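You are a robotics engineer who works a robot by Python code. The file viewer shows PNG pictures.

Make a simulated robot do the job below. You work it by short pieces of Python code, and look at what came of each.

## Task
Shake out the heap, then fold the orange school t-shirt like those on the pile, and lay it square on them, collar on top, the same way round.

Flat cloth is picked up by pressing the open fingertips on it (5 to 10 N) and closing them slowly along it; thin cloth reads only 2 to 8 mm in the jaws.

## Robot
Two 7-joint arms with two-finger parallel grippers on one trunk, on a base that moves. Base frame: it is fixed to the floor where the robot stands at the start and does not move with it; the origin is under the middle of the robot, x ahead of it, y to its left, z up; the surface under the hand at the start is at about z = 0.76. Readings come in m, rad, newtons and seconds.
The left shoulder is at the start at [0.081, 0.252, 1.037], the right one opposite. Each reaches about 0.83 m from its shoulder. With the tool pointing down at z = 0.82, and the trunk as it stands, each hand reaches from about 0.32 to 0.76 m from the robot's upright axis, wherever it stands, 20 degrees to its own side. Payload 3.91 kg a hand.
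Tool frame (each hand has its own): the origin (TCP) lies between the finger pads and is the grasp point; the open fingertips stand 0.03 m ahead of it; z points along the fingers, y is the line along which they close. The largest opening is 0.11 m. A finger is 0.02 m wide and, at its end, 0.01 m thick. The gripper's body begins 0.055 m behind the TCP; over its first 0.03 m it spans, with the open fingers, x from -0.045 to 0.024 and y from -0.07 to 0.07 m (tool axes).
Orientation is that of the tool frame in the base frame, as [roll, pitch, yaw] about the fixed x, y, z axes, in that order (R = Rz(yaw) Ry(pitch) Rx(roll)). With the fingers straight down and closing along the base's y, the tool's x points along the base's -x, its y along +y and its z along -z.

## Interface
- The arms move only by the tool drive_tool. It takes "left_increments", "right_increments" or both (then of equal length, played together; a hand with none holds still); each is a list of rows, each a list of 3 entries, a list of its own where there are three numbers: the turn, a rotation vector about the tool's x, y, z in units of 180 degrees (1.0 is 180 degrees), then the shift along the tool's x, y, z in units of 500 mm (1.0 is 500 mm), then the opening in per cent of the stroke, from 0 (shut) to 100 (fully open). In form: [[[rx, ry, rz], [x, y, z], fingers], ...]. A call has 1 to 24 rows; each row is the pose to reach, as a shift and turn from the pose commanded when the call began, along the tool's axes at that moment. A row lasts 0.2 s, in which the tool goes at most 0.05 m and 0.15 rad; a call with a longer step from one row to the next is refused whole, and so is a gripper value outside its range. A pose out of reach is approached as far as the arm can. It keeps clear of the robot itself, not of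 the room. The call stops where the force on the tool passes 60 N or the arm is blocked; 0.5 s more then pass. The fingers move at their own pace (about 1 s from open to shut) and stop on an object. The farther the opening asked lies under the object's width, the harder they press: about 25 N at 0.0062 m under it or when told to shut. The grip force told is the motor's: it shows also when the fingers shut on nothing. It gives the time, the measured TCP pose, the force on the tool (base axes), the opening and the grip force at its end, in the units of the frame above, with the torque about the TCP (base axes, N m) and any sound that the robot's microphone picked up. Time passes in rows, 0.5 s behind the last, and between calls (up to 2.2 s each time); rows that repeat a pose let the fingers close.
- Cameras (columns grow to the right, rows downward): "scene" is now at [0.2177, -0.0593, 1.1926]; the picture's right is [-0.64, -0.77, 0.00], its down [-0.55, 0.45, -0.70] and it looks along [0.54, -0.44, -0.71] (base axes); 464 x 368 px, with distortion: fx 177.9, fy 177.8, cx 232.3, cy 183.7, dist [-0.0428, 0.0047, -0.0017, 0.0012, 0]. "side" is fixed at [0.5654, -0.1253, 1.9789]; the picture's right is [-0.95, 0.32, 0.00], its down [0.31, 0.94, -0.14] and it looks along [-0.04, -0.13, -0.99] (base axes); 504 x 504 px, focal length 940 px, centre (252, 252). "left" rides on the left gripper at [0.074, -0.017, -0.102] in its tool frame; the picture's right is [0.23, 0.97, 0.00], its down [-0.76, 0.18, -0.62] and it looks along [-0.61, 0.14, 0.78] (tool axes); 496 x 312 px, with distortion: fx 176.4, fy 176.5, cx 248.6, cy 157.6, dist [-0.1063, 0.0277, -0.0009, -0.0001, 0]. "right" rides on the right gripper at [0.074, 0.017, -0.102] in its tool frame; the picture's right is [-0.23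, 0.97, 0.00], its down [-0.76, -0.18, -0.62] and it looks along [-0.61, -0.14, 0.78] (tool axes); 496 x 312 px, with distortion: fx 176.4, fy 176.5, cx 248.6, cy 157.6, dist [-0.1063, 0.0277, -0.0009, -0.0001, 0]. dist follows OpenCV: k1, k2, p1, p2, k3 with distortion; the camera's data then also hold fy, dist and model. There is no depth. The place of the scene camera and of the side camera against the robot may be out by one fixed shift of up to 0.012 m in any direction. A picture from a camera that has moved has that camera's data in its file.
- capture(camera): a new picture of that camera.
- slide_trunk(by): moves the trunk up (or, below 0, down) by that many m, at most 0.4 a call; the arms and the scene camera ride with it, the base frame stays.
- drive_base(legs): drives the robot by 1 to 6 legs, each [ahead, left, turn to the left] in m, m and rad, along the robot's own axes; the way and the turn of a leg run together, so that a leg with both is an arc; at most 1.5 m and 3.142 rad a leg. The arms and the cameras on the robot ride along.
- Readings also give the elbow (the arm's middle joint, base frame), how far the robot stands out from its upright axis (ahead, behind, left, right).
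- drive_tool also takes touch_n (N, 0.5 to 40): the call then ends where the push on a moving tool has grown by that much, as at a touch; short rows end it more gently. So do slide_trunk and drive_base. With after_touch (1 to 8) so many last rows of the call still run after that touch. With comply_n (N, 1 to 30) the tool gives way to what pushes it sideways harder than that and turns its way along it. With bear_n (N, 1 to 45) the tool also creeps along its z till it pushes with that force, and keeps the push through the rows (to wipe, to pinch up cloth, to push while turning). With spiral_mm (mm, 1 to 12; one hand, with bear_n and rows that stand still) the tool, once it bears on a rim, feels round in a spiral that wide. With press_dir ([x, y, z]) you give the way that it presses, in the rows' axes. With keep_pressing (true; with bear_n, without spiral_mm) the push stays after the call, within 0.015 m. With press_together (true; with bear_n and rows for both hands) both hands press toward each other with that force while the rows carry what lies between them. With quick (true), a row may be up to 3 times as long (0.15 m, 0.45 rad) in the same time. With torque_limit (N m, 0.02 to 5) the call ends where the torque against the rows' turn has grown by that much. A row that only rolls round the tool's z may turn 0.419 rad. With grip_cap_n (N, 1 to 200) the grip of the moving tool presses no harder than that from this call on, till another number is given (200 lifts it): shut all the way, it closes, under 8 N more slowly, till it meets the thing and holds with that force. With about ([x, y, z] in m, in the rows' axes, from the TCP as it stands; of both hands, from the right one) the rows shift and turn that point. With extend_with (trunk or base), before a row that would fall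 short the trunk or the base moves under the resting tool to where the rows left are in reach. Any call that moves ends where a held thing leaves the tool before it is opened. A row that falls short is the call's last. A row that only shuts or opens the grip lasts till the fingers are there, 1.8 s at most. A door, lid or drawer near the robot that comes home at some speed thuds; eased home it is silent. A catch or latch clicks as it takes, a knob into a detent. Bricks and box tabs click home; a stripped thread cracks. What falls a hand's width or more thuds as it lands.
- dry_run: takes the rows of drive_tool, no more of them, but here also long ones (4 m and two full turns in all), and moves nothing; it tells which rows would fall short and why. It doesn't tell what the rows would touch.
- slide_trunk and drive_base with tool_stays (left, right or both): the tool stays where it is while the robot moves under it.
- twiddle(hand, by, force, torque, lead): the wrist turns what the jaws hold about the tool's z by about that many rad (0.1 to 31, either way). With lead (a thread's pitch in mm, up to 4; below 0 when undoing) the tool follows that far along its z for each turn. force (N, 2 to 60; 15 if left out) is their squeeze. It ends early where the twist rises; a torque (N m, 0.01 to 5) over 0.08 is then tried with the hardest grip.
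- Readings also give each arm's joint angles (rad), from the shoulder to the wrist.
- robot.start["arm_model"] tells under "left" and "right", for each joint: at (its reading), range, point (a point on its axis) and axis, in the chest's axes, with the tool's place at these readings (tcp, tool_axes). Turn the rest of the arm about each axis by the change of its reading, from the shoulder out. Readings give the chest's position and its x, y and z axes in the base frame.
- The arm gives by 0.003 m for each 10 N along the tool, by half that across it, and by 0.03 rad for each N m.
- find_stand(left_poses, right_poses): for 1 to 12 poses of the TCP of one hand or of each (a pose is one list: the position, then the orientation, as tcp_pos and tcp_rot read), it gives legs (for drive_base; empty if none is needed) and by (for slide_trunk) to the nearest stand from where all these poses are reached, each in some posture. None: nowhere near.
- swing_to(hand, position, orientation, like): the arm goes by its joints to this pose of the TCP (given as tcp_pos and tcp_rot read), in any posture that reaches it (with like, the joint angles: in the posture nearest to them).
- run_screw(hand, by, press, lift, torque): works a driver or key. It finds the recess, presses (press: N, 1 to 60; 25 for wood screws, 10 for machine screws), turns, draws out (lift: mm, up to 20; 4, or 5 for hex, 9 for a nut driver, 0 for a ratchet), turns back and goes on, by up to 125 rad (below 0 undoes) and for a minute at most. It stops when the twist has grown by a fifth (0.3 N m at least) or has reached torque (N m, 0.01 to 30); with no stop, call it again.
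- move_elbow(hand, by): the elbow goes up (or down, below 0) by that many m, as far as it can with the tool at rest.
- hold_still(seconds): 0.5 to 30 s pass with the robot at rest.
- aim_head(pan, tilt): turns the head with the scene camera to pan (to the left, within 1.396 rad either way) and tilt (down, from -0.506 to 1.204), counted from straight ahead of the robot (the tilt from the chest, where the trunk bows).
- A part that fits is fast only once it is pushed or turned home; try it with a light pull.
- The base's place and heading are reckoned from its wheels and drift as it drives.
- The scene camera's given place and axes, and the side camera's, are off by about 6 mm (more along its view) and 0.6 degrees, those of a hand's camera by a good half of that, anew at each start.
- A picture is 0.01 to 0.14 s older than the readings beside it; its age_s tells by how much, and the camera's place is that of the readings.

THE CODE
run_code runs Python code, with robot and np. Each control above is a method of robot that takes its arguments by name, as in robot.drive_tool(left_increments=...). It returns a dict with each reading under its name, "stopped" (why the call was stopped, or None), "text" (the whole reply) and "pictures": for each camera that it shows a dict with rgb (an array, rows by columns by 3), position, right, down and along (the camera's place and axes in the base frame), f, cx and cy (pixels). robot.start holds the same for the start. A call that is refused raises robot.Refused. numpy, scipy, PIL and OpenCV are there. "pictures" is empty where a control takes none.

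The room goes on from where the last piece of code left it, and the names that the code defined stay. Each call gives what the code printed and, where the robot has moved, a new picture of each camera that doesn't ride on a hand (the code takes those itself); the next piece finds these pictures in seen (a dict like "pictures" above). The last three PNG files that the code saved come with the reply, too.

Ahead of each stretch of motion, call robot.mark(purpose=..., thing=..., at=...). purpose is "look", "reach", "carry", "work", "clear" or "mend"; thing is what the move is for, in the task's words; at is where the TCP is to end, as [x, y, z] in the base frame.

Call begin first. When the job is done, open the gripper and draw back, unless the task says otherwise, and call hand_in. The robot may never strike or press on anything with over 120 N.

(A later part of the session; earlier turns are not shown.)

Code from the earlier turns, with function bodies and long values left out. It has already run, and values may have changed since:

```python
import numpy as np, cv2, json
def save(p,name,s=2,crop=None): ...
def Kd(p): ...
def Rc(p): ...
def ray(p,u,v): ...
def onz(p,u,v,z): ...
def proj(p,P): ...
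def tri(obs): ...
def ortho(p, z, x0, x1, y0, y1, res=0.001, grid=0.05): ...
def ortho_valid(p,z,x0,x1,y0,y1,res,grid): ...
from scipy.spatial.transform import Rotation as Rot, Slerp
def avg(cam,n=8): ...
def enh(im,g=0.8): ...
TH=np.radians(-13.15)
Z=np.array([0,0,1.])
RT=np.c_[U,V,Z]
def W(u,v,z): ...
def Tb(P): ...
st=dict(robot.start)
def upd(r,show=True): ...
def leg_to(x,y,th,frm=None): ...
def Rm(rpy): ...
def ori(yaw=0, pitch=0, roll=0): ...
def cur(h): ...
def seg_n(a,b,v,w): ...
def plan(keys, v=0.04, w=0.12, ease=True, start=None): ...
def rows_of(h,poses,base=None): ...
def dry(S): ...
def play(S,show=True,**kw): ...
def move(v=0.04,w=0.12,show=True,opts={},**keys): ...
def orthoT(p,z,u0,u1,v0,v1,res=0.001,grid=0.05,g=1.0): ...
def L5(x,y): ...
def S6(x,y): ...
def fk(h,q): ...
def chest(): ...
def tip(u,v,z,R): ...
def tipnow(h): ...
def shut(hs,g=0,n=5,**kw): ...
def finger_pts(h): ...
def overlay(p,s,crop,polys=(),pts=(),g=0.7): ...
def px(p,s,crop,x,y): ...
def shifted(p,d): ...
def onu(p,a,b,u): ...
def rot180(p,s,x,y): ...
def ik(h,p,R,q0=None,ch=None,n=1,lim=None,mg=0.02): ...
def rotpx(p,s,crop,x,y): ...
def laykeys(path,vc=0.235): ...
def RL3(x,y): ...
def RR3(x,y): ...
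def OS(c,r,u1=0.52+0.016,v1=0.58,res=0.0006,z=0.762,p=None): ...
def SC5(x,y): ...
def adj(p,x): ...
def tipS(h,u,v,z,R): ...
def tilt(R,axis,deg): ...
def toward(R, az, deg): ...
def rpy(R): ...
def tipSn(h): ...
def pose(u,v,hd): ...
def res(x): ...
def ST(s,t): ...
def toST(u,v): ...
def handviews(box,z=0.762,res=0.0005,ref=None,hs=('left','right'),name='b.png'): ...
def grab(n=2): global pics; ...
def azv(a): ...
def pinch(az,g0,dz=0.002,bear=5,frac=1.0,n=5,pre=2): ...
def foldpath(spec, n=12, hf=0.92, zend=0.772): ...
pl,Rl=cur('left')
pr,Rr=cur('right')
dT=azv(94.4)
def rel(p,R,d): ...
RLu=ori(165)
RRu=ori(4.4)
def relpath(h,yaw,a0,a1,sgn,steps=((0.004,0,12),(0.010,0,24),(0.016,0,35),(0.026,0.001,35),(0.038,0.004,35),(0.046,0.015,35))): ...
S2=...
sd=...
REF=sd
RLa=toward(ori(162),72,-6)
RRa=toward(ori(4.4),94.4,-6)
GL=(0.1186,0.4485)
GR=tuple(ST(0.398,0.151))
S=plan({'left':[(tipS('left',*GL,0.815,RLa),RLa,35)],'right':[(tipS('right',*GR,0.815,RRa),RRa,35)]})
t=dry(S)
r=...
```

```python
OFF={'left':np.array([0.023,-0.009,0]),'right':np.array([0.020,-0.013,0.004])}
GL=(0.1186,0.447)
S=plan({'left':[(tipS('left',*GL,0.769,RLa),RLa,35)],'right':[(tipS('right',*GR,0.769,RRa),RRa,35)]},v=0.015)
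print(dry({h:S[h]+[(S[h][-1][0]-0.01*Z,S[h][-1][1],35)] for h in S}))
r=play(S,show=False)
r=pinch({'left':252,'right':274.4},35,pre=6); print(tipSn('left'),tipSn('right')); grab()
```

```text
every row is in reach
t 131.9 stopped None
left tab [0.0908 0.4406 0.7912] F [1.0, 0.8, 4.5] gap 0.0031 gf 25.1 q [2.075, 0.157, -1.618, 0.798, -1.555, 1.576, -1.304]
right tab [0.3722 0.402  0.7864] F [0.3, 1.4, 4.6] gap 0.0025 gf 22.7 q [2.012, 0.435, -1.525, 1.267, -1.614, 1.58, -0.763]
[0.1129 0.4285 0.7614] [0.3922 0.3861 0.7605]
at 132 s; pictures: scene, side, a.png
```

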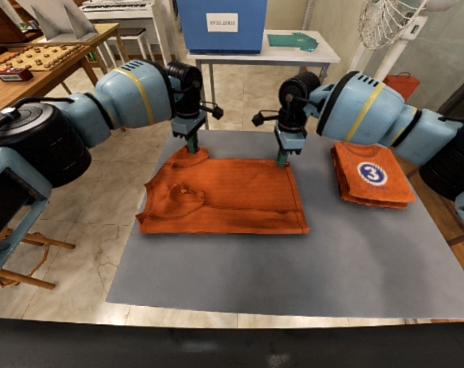

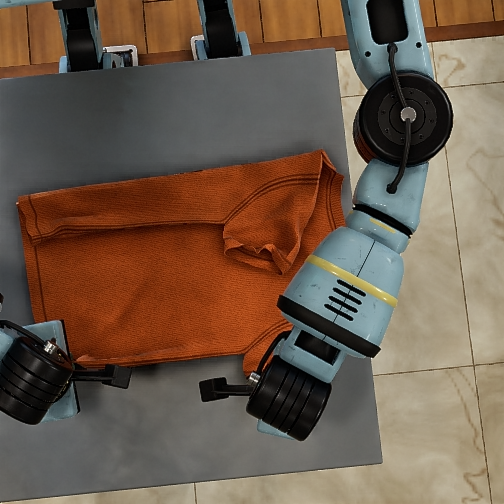

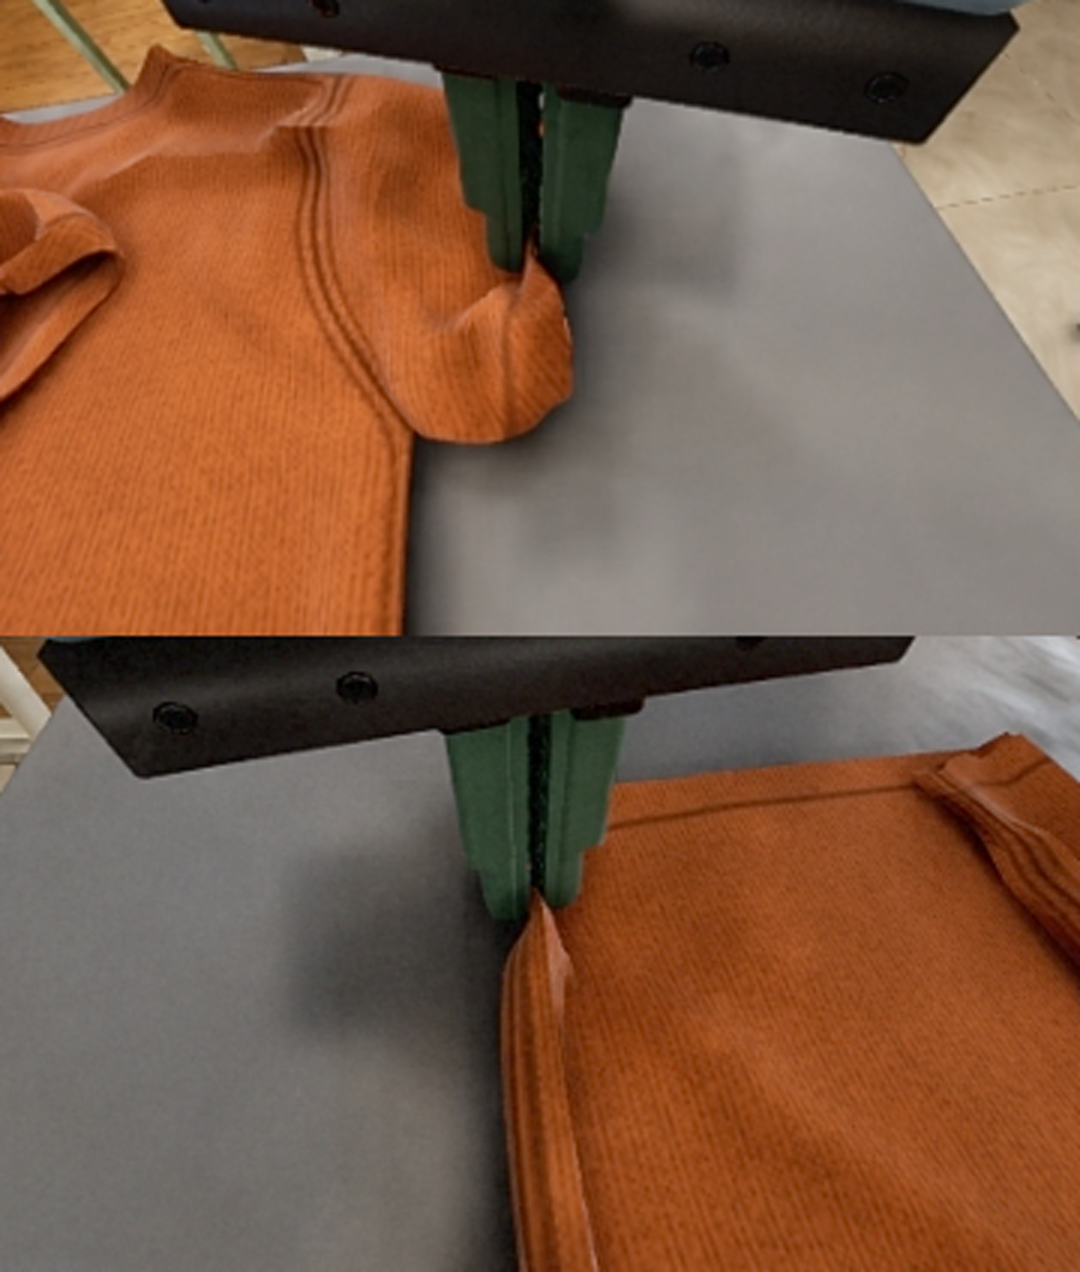

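```python
sl,tl=toST(*tipSn('left')[:2]); sr,tr=toST(*tipSn('right')[:2]); print(sl,tl,sr,tr)
S=foldpath({'left':(sl,tl,sl,0.188-tl,162,192,-6,14)},n=13,zend=0.785)
S.update(foldpath({'right':(sr,tr,sr,0.170-tr,4.4,4.4,-6,22)},n=13,zend=0.774))
t=dry(S); print(t)
if 'short' not in t:
    robot.mark(purpose='work',thing='fold the far side of the t-shirt over',at=list(S['left'][-1][0]))
    r=play(S); grab(); sc=avg('scene',2); sd=avg('side',2)
    save(orthoT(sd,0.765,-0.05,0.52,-0.03,0.58,0.0006,0.05,0.8),'b.png',1); save(enh(sc['rgb'],0.75),'c.png',5,(100,110,350,280))
```

```text
0.12235826967809438 0.19669695171834503 0.3976020830027753 0.13294577375692793
every row is in reach
t 135.0 stopped None
left tab [0.1069 0.2263 0.8109] F [0.5, 0.0, 0.3] gap 0.0031 gf 25.3 q [2.121, 0.604, -1.679, 2.19, -1.913, 1.532, 0.187]
right tab [0.3806 0.2921 0.796 ] F [0.0, 0.5, 0.3] gap 0.0025 gf 22.7 q [1.981, 0.752, -1.59, 2.149, -2.129, 1.461, -0.162]
at 135 s; pictures: scene, side, a.png, b.png, c.png
```

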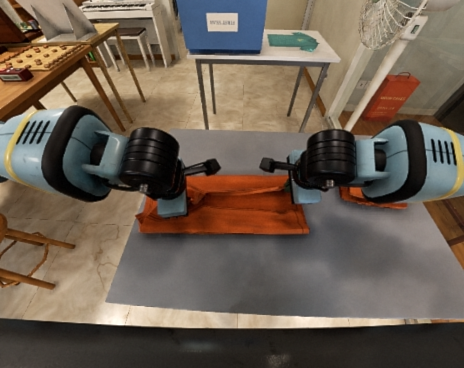

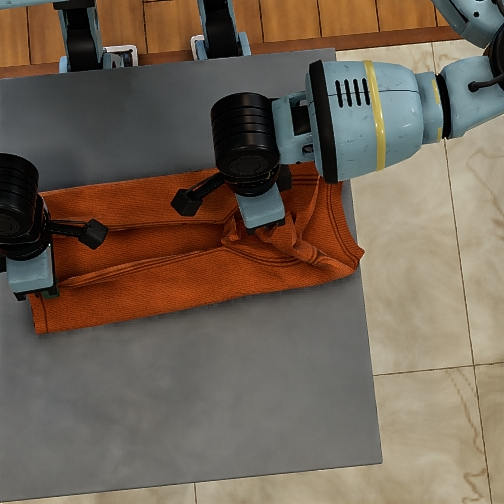

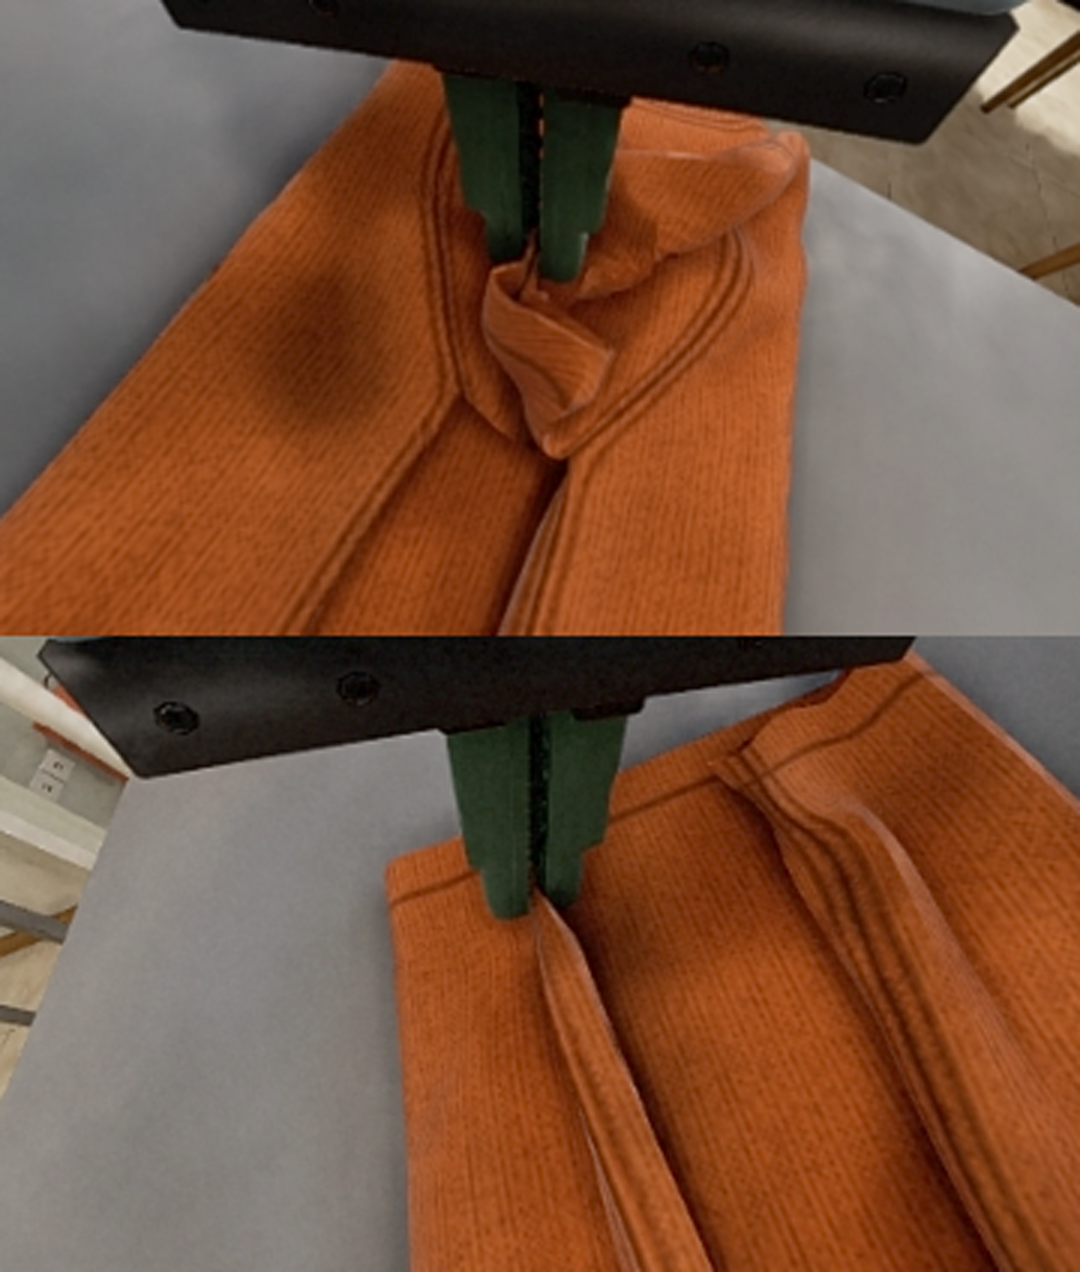

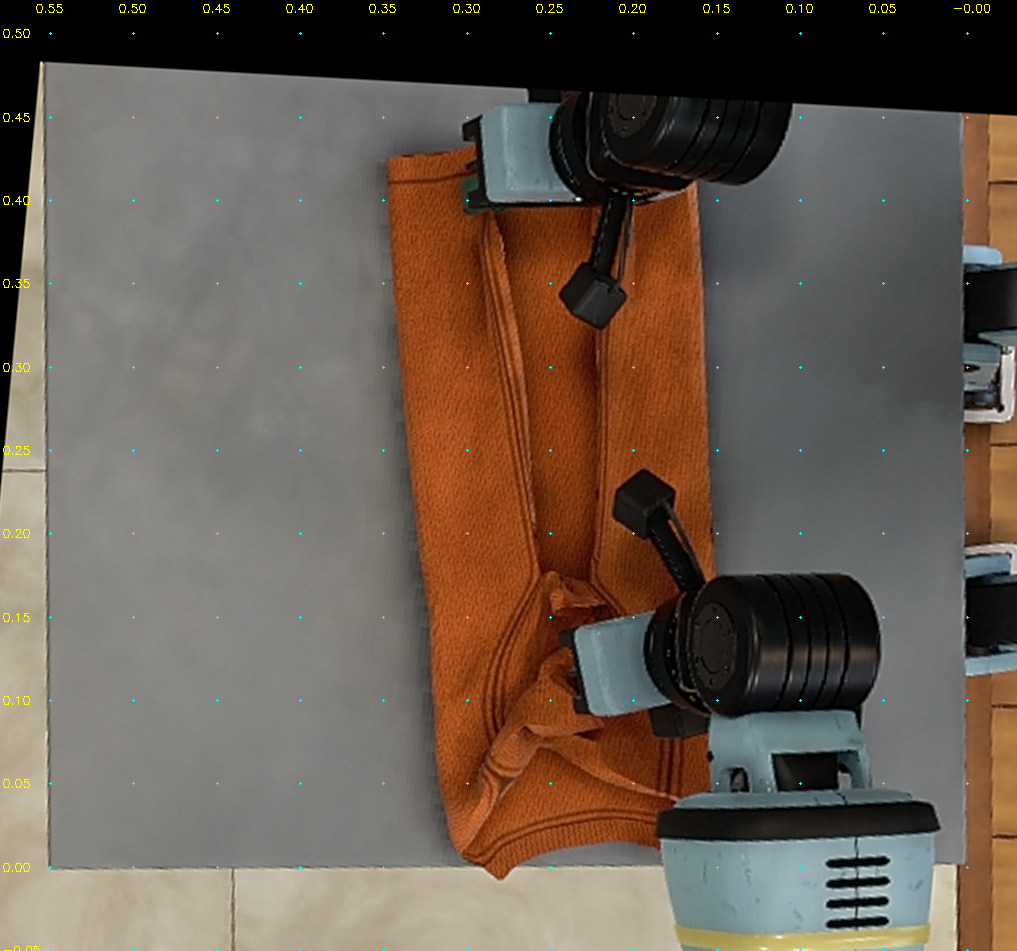

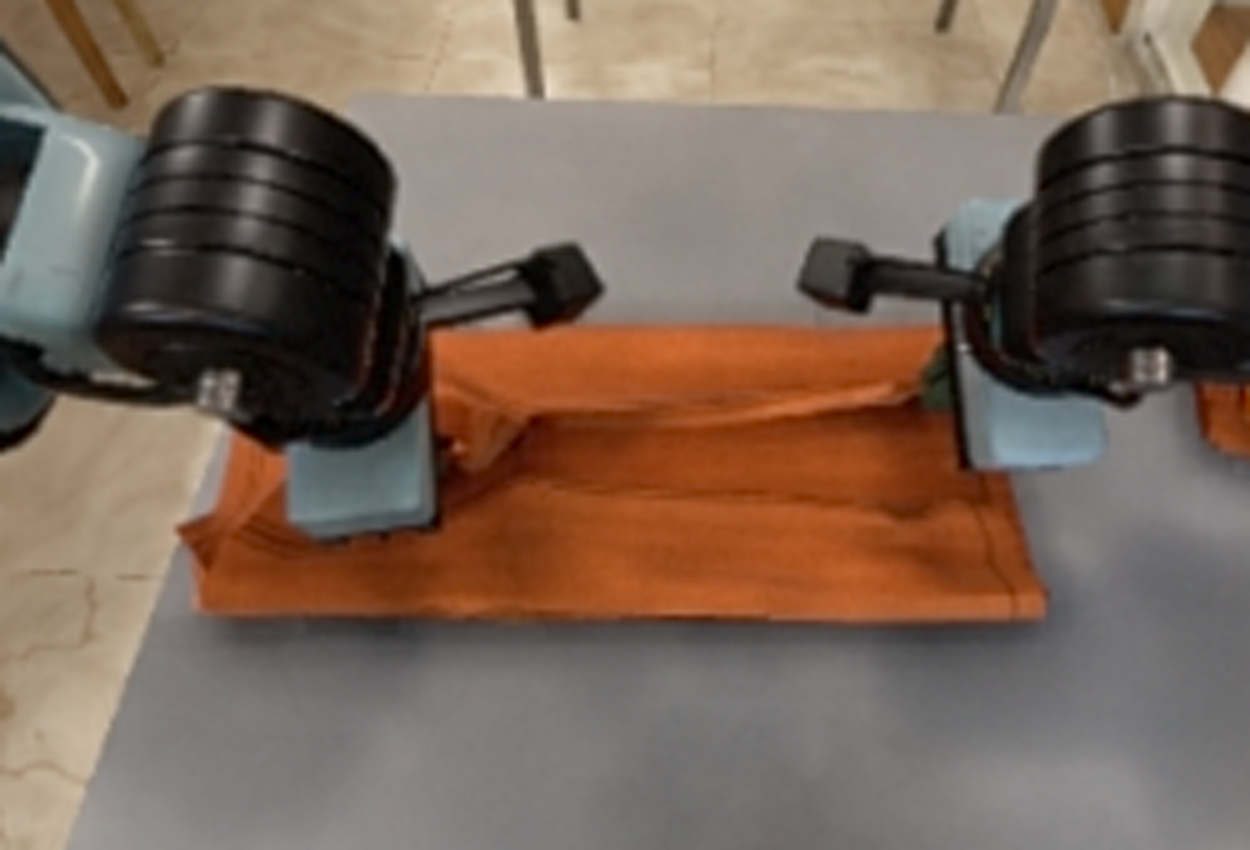

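```python
pl,Rl=cur('left'); pr,Rr=cur('right')
S={'left':[(pl-dT*0.002*f,Rl,0) for f in (0.4,0.8,1)],'right':[(pr-dT*0.016*f,Rr,0) for f in (0.4,0.8,1)]}
r=play(S,show=False)
S={'left':relpath('left',192,14,2,-1),'right':relpath('right',4.4,22,6,-1)}
RLu=ori(170); RRu=ori(0)
S2=plan({'left':[(tipS('left',0.08,0.17,0.86,RLu),RLu,35),(tipS('left',-0.02,0.17,0.90,RLu),RLu,35)],'right':[(tipS('right',0.41,0.22,0.86,RRu),RRu,35),(tipS('right',0.47,0.19,0.90,RRu),RRu,35)]},start={h:S[h][-1] for h in S})
S={h:S[h]+[(p,R,35) for p,R,g in S2[h]] for h in S}
t=dry(S); print(len(S['left']),t)
if 'short' not in t:
    robot.mark(purpose='clear',thing='far side of the t-shirt',at=list(S['left'][-1][0]))
    r=play(S); grab(); sc=avg('scene',4); sd=avg('side',4)
    save(orthoT(sd,0.768,-0.05,0.52,0.03,0.48,0.0005,0.05,0.8),'b.png',1); save(enh(sc['rgb'],0.75),'c.png',5,(100,110,350,280))
```

```text
13 every row is in reach
t 139.1 stopped None
left tab [-0.0433  0.1782  0.9301] F [0.4, 0.0, 0.1] gap 0.0385 gf 0.1 q [2.3, 1.11, -1.449, 2.251, -1.365, 1.719, -0.639]
right tab [0.4498 0.2018 0.9261] F [-0.2, 0.6, 0.1] gap 0.0382 gf 0.1 q [2.203, 0.962, -1.347, 2.269, -1.388, 1.752, -0.188]
at 139 s; pictures: scene, side, a.png, b.png, c.png
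```

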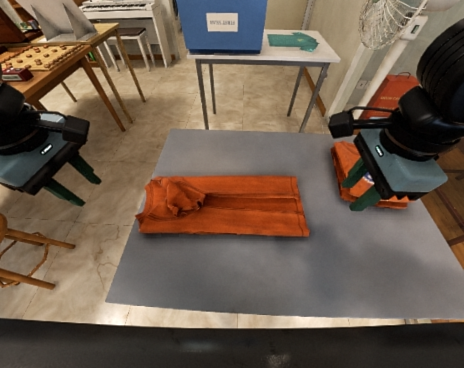

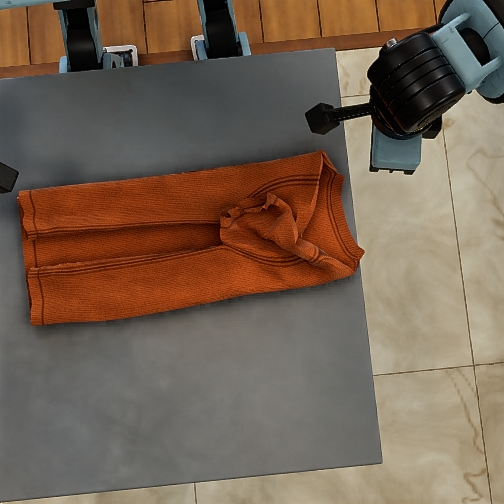

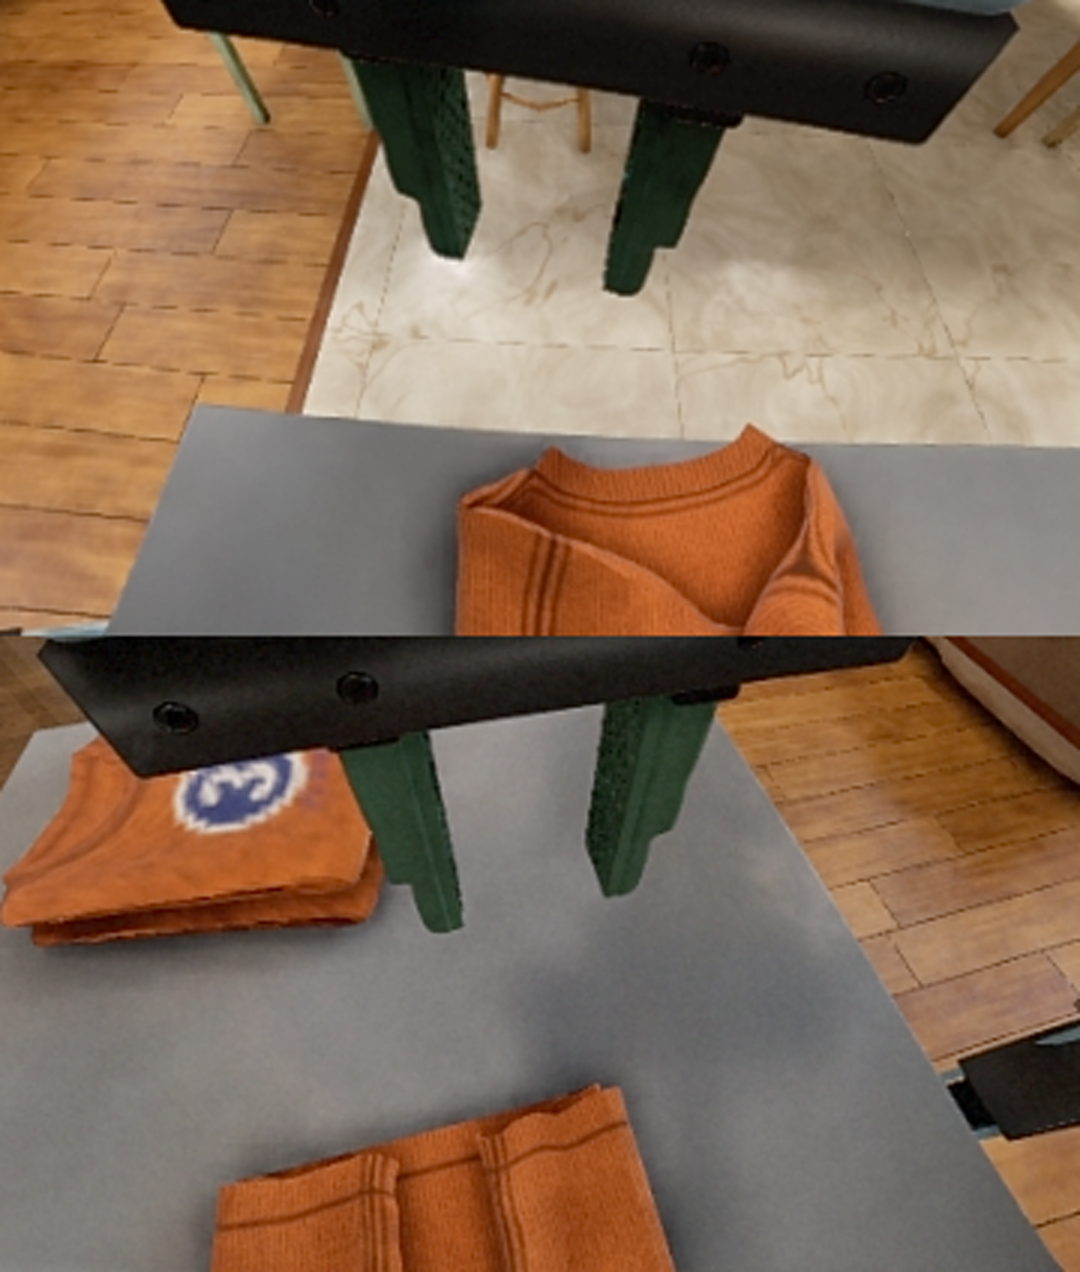

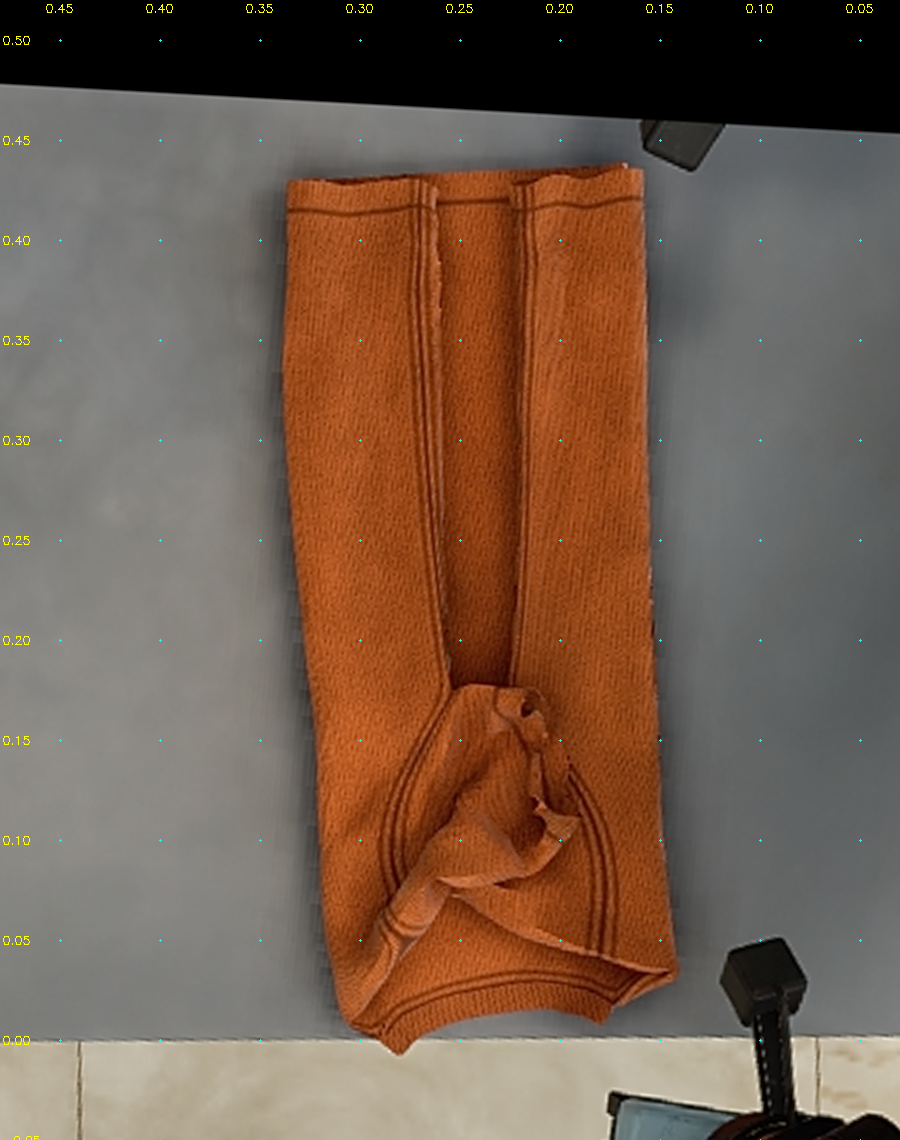

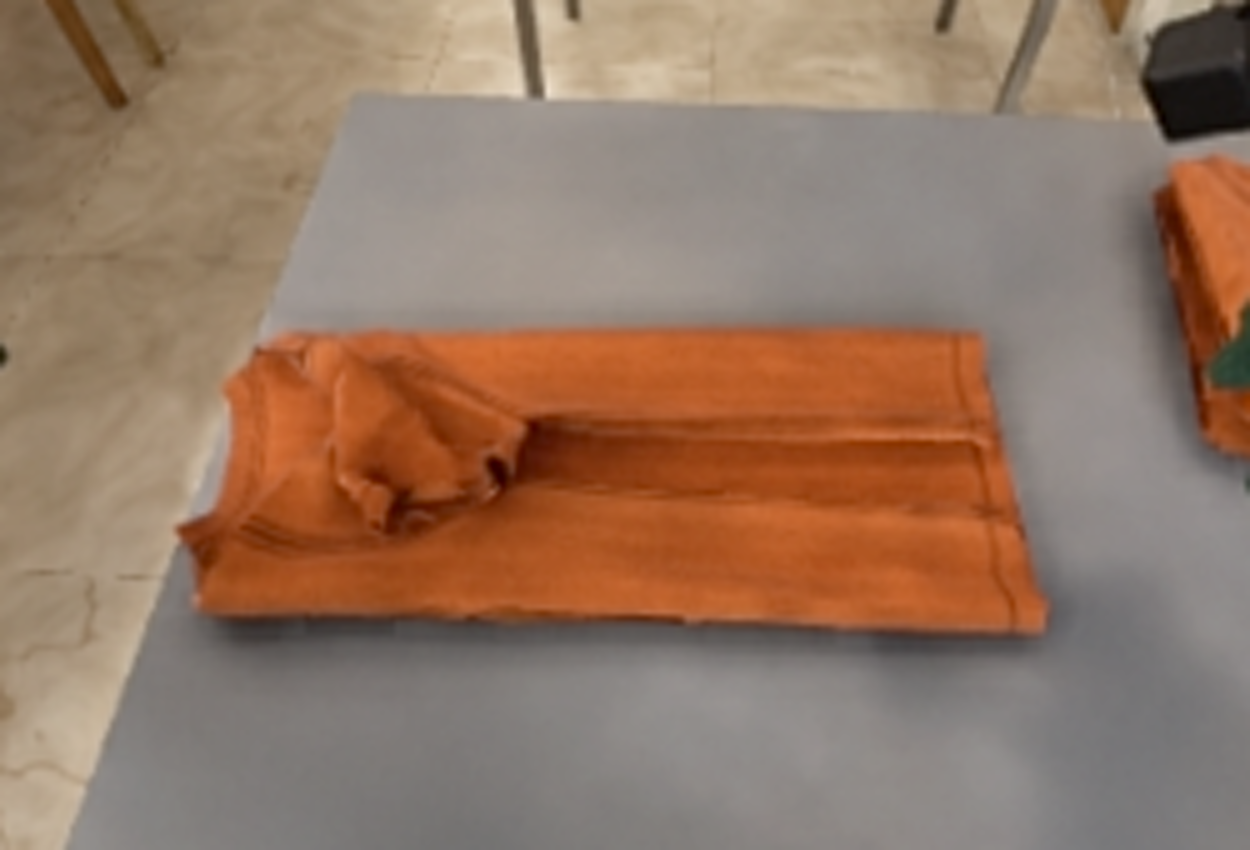

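```python
STRIP=dict(sd=sd,sc=sc)
def rebase(S,bu,bv,hd):
    x,y,th=st['robot x, y, heading']; P=W(bu,bv,0); a=th-(TH+np.radians(hd)); Rz=Rot.from_euler('z',a).as_matrix()
    return {h:[(Rz@(p-P)+[x,y,0],Rz@R,g) for p,R,g in L] for h,L in S.items()}
def hori(yaw,lean,tl):
    # lean>0: fingers point to +v ; tl>0: fingers point to +u
    return toward(toward(ori(yaw),90,lean),0,tl)
def halfpath(L0,R0,L1,R1,n=16,H=0.17,z0=0.763,z1=0.785,lean=7,t0=0,t1=-5,yl=(255,285),yr=(105,80)):
    S={'left':[],'right':[]}
    for i in range(n+1):
        x=i/n; f=0.6*x+0.4*(3*x*x-2*x**3); ang=np.pi*f; g=(1-np.cos(ang))/2; z=z0+(z1-z0)*g+H*np.sin(ang)
        for h,a,b,yy,ln in (('left',L0,L1,yl,-lean),('right',R0,R1,yr,lean)):
            R=hori(yy[0]+(yy[1]-yy[0])*f,ln,t0+(t1-t0)*f); q=np.array(a)+(np.array(b)-np.array(a))*g
            S[h].append((tipS(h,q[0],q[1],z,R),R,0))
    return S
HP=halfpath((0.04,0.294),(0.056,0.163),(0.395,0.316),(0.40,0.185))
def withapproach(S):
    out={}
    for h,L in S.items():
        p,R,g=L[0]; out[h]=[(p+0.08*Z,R,35)]+L
    return out
for b in [(0.253,-0.207,93),(0.21,-0.26,90),(0.17,-0.25,80),(0.12,-0.25,70),(0.10,-0.22,65),(0.2,-0.23,85)]:
    print(b,dry(withapproach(rebase(HP,*b))))
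```

```text
(0.253, -0.207, 93) left hand would fall short: row 14, 15, 16, 17, 18 (row 14: the arm would meet the robot's body; short by 0.03 m and 0.035 rad; no clear posture reaches the last pose from here; it does with the base 0.0 m ahead and -0.1 to the left; it does with the tool turned by [0.192, -0.175, 0.0] rad about the base axes; with extend_with the robot looks for a place from which the rows are in reach)
right hand would fall short: row 1, 2, 3, 4, 5 (row 1: the arm would meet the robot's body; short by 0.038 m and 0.157 rad; another posture of the arm reaches the last pose; with extend_with the robot looks for a place from which the rows are in reach)
(0.21, -0.26, 90) left hand would fall short: row 12, 13, 14, 15, 16, 17, 18 (row 12: the arm would meet the robot's body; short by 0.023 m and 0.017 rad; no clear posture reaches the last pose from here; it does with the base 0.071 m ahead and -0.071 to the left; it does with the tool turned by [0.401, -0.332, -0.017] rad about the base axes; with extend_with the robot looks for a place from which the rows are in reach)
right hand would fall short: row 1 (row 1: the arm would meet the robot's body; short by 0.01 m and 0.052 rad; another posture of the arm reaches the last pose; with extend_with the robot looks for a place from which the rows are in reach)
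(0.17, -0.25, 80) left hand would fall short: row 14, 15, 16, 17, 18 (row 14: the arm would meet the robot's body; short by 0.027 m and 0.035 rad; no clear posture reaches the last pose from here; it does with the base 0.1 m ahead and 0.0 to the left; it does with the tool turned by [0.454, -0.262, -0.017] rad about the base axes; with extend_with the robot looks for a place from which the rows are in reach)
right hand would fall short: row 1, 2, 3, 4, 5 (row 1: the arm would meet the robot's body; short by 0.041 m and 0.192 rad; another posture of the arm reaches the last pose; with extend_with the robot looks for a place from which the rows are in reach)
(0.12, -0.25, 70) left hand would fall short: row 15, 16, 17, 18 (row 15: the arm would meet the robot's body; short by 0.008 m and 0.0 rad; no clear posture reaches the last pose from here; it does with the base 0.1 m ahead and 0.0 to the left; it does with the tool turned by [0.489, -0.175, -0.017] rad about the base axes; with extend_with the robot looks for a place from which the rows are in reach)
right hand would fall short: row 1, 2, 3, 4, 5, 6 (row 1: the arm would meet the robot's body; short by 0.06 m and 0.314 rad; another posture of the arm reaches the last pose; with extend_with the robot looks for a place from which the rows are in reach)
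(0.1, -0.22, 65) right hand would fall short: row 1, 2, 3, 4, 5, 6, 7 (row 1: the arm would meet the robot's body; short by 0.065 m and 0.332 rad; another posture of the arm reaches the last pose; with extend_with the robot looks for a place from which the rows are in reach)
(0.2, -0.23, 85) left hand would fall short: row 14, 15, 16, 17, 18 (row 14: the arm would meet the robot's body; short by 0.024 m and 0.017 rad; no clear posture reaches the last pose from here; it does with the base 0.1 m ahead and 0.0 to the left; it does with the tool turned by [0.436, -0.297, -0.017] rad about the base axes; with extend_with the robot looks for a place from which the rows are in reach)
right hand would fall short: row 1, 2, 3, 4, 5 (row 1: the arm would meet the robot's body; short by 0.036 m and 0.175 rad; another posture of the arm reaches the last pose; with extend_with the robot looks for a place from which the rows are in reach)
at 139 s; pictures: scene, side
```

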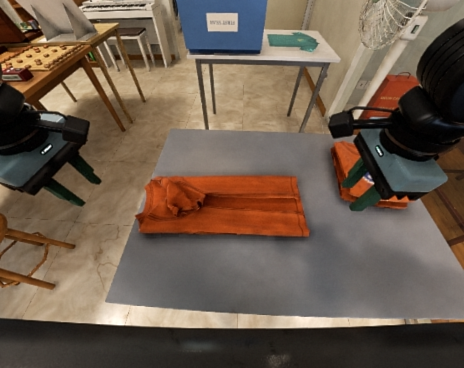

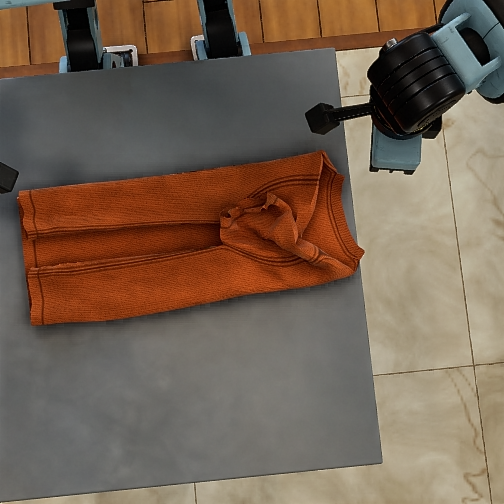

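```python
SO=np.array([0.001,0.228]); SA=np.radians(3.0)
def hpose(h,u,v,z,yaw,tl,lean=7,g=0):
    R=hori(yaw,-lean if h=='left' else lean,tl); return (tipS(h,u,v,z,R),R,g)
A={'left':[hpose('left',0.021,0.299,0.84,255,0),hpose('left',0.021,0.299,0.762,255,0),hpose('left',0.04,0.294,0.762,255,0),hpose('left',0.06,0.296,0.83,260,0),hpose('left',0.125,0.30,0.885,268,-3)],
   'right':[hpose('right',0.037,0.158,0.84,105,0),hpose('right',0.037,0.158,0.762,105,0),hpose('right',0.056,0.163,0.762,105,0),hpose('right',0.075,0.164,0.83,102,0),hpose('right',0.135,0.168,0.885,96,-3)]}
B={'left':[hpose('left',0.315,0.31,0.885,272,-3),hpose('left',0.375,0.312,0.84,276,-8),hpose('left',0.403,0.313,0.785,280,-12),hpose('left',0.44,0.315,0.785,280,-3)],
   'right':[hpose('right',0.325,0.178,0.885,92,-3),hpose('right',0.38,0.18,0.84,88,-8),hpose('right',0.406,0.181,0.785,85,-12),hpose('right',0.44,0.183,0.785,85,-3)]}
for b in [(0.13,-0.25,90),(0.15,-0.25,90),(0.12,-0.24,85)]: print(b,dry(rebase(A,*b)))
for b in [(0.32,-0.25,90),(0.34,-0.24,90),(0.32,-0.22,85),(0.38,-0.23,90)]: print(b,dry(rebase(B,*b)))
```

```text
(0.13, -0.25, 90) every row is in reach
(0.15, -0.25, 90) every row is in reach
(0.12, -0.24, 85) every row is in reach
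(0.32, -0.25, 90) left hand would fall short: row 3, 4 (row 3: the arm would meet the robot's body; short by 0.032 m and 0.052 rad; no clear posture reaches the last pose from here; it does with the base 0.1 m ahead and 0.0 to the left; it does with the tool turned by [0.192, -0.192, 0.0] rad about the base axes; with extend_with the robot looks for a place from which the rows are in reach)
(0.34, -0.24, 90) every row is in reach
(0.32, -0.22, 85) every row is in reach
(0.38, -0.23, 90) every row is in reach
at 139 s; pictures: scene, side
```

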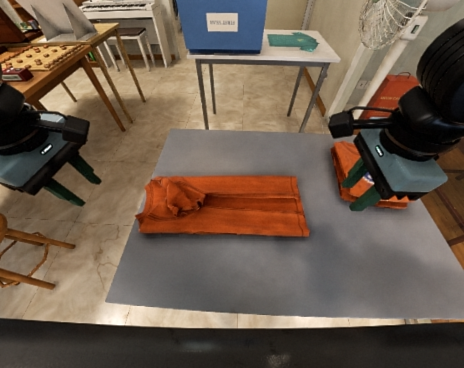

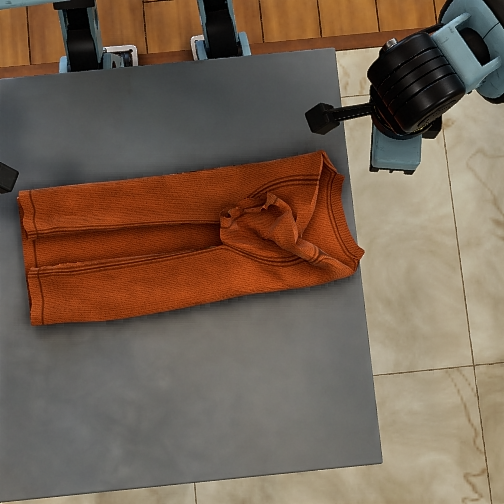

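```python
robot.mark(purpose='reach',thing='shoulders of the t-shirt, for the cross fold',at=list(W(0.0,0.31,0.79)))
r=upd(robot.drive_base(legs=[leg_to(*pose(0.15,-0.25,90))])); print(Tb(list(r['robot x, y, heading'][:2])+[0]),np.degrees(r['robot x, y, heading'][2]-TH))
S=plan({'left':[hpose('left',-0.01,0.31,0.86,245,0,g=35)],'right':[hpose('right',0.15,0.16,0.87,70,0,g=35)]},w=0.135)
t=dry(S); print(len(S['left']),t)
if 'short' not in t:
    r=play(S); grab(3); sc=avg('scene',3); save(enh(sc['rgb'],0.75),'c.png',5,(130,110,380,280))
    save(enh(np.vstack([pics[h]['rgb'][::-1,::-1][100:] for h in('left','right')]),0.75),'a.png',3)
```

```text
t 140.9 stopped None
left tab [-0.1209  0.1515  0.9298] F [0.2, 0.0, 0.3] gap 0.0385 gf 0.2 q [2.3, 1.108, -1.449, 2.251, -1.365, 1.721, -0.635]
right tab [0.372  0.1484 0.9258] F [-0.1, 0.5, 0.1] gap 0.0382 gf 0.0 q [2.203, 0.96, -1.349, 2.269, -1.388, 1.752, -0.188]
[ 0.1477 -0.2497  0.    ] 90.15552766558264
12 every row is in reach
t 143.7 stopped None
left tab [-0.0329  0.3229  0.889 ] F [0.1, -0.1, 0.0] gap 0.0385 gf 0.1 q [2.232, 0.553, -1.571, 1.442, -1.415, 1.693, 0.457]
right tab [0.1294 0.1702 0.8954] F [0.1, 0.3, 0.2] gap 0.0382 gf 0.1 q [2.18, 0.192, -1.456, 1.915, -1.634, 1.695, -1.077]
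at 144 s; pictures: scene, side, c.png, a.png
```

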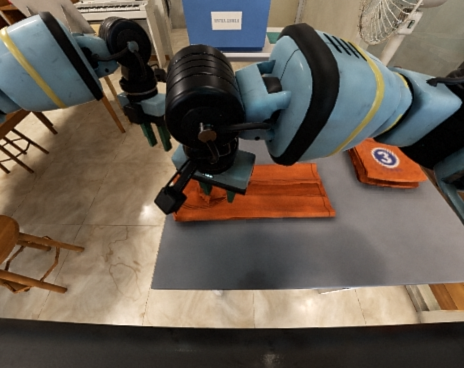

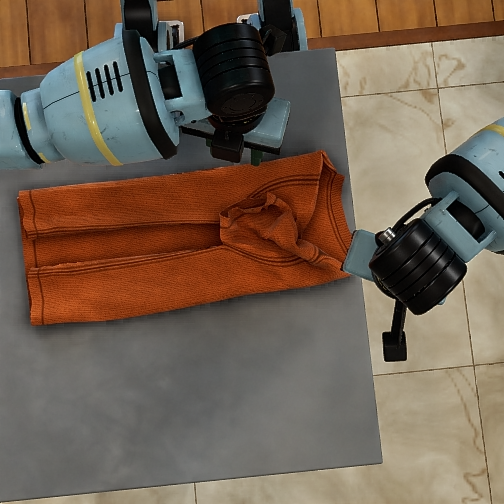

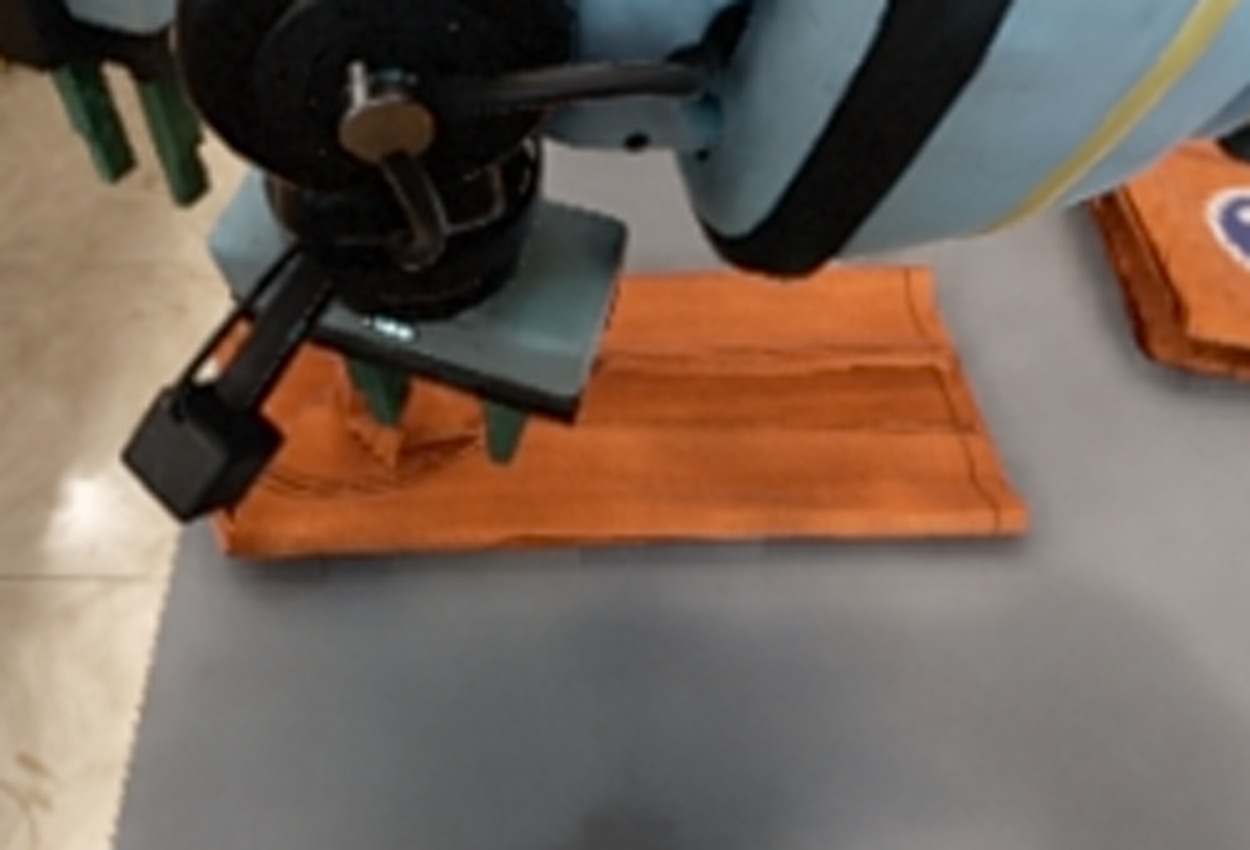

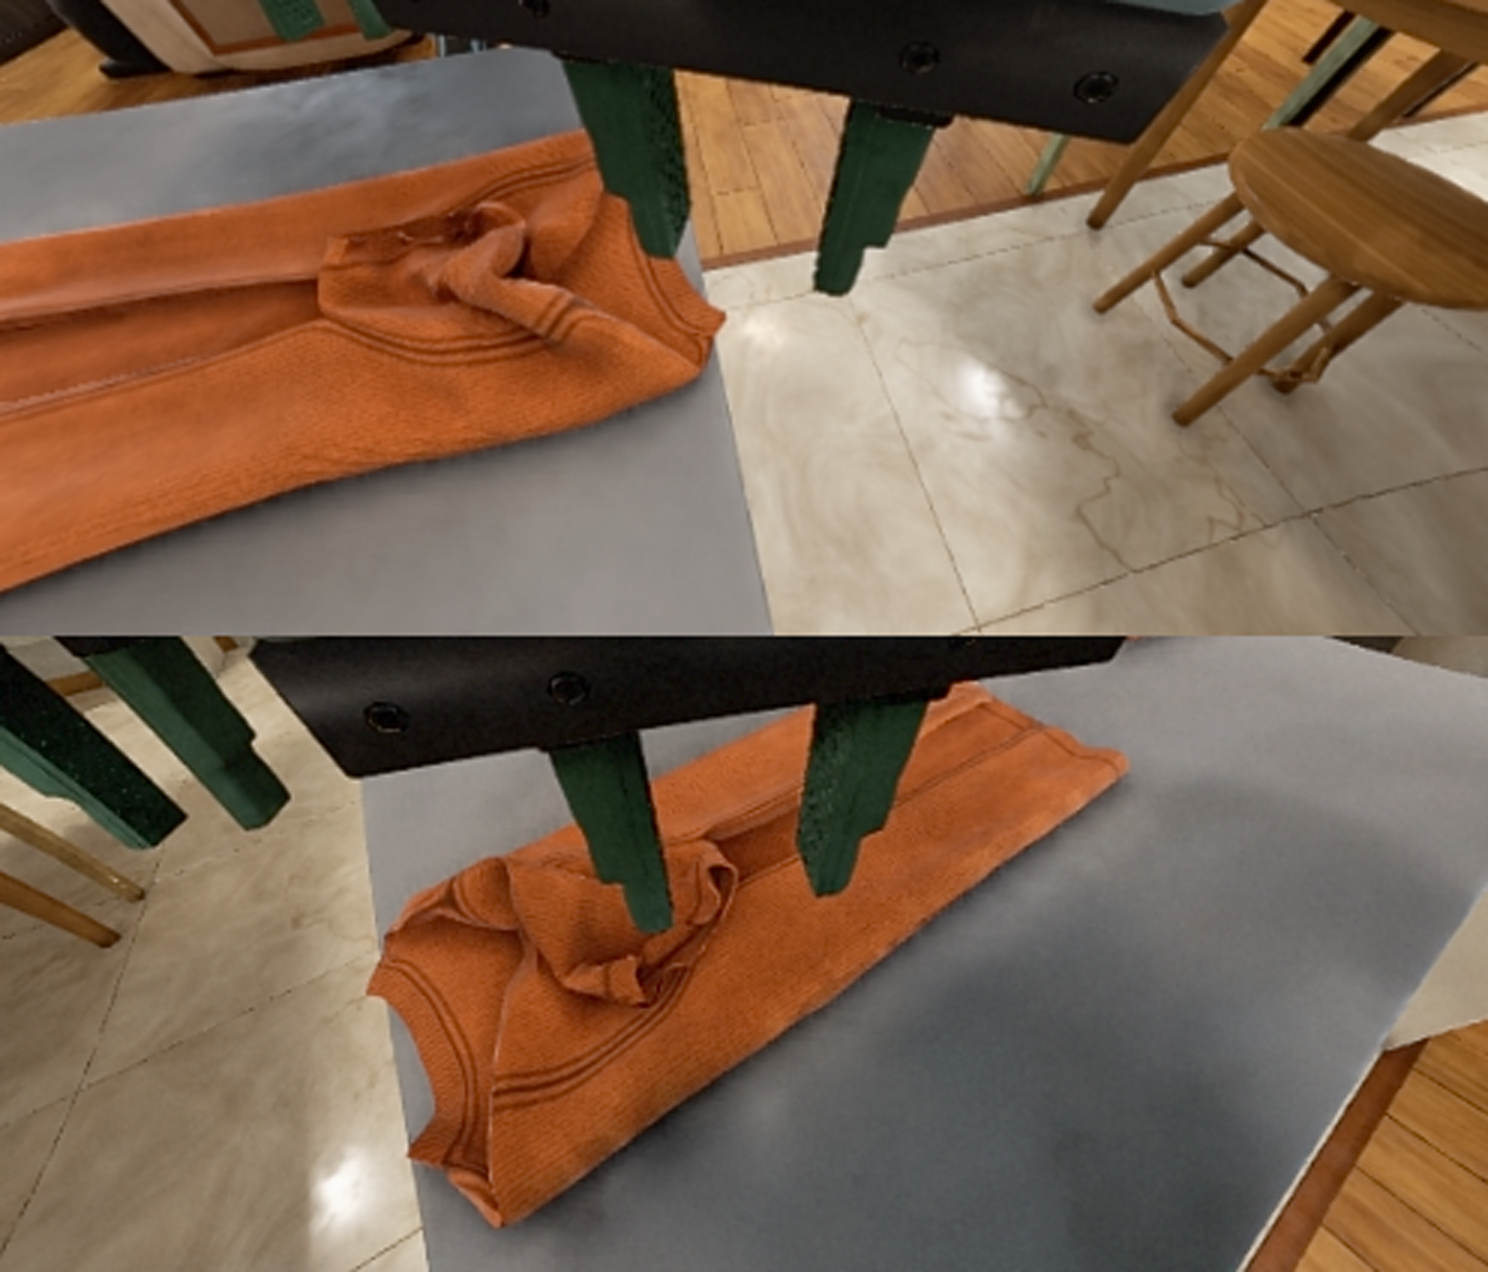

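```python
sd=avg('side',4)
ims=[]
for z in (0.762,0.785):
    ims.append(np.hstack([orthoT(p,z,-0.03,0.21,0.11,0.35,0.0005,0.02,0.8) for p in (shifted(pics['left'],RT@OFF['left']),shifted(pics['right'],RT@OFF['right']),STRIP['sd'])]))
save(np.vstack(ims),'a.png',1)
save(enh(pics['left']['rgb'][::-1,::-1],0.75),'b.png',8,(95,135,250,255)); save(enh(pics['right']['rgb'][::-1,::-1],0.75),'c.png',8,(115,155,260,305))
```

```text
at 144 s; pictures: a.png, b.png, c.png
```

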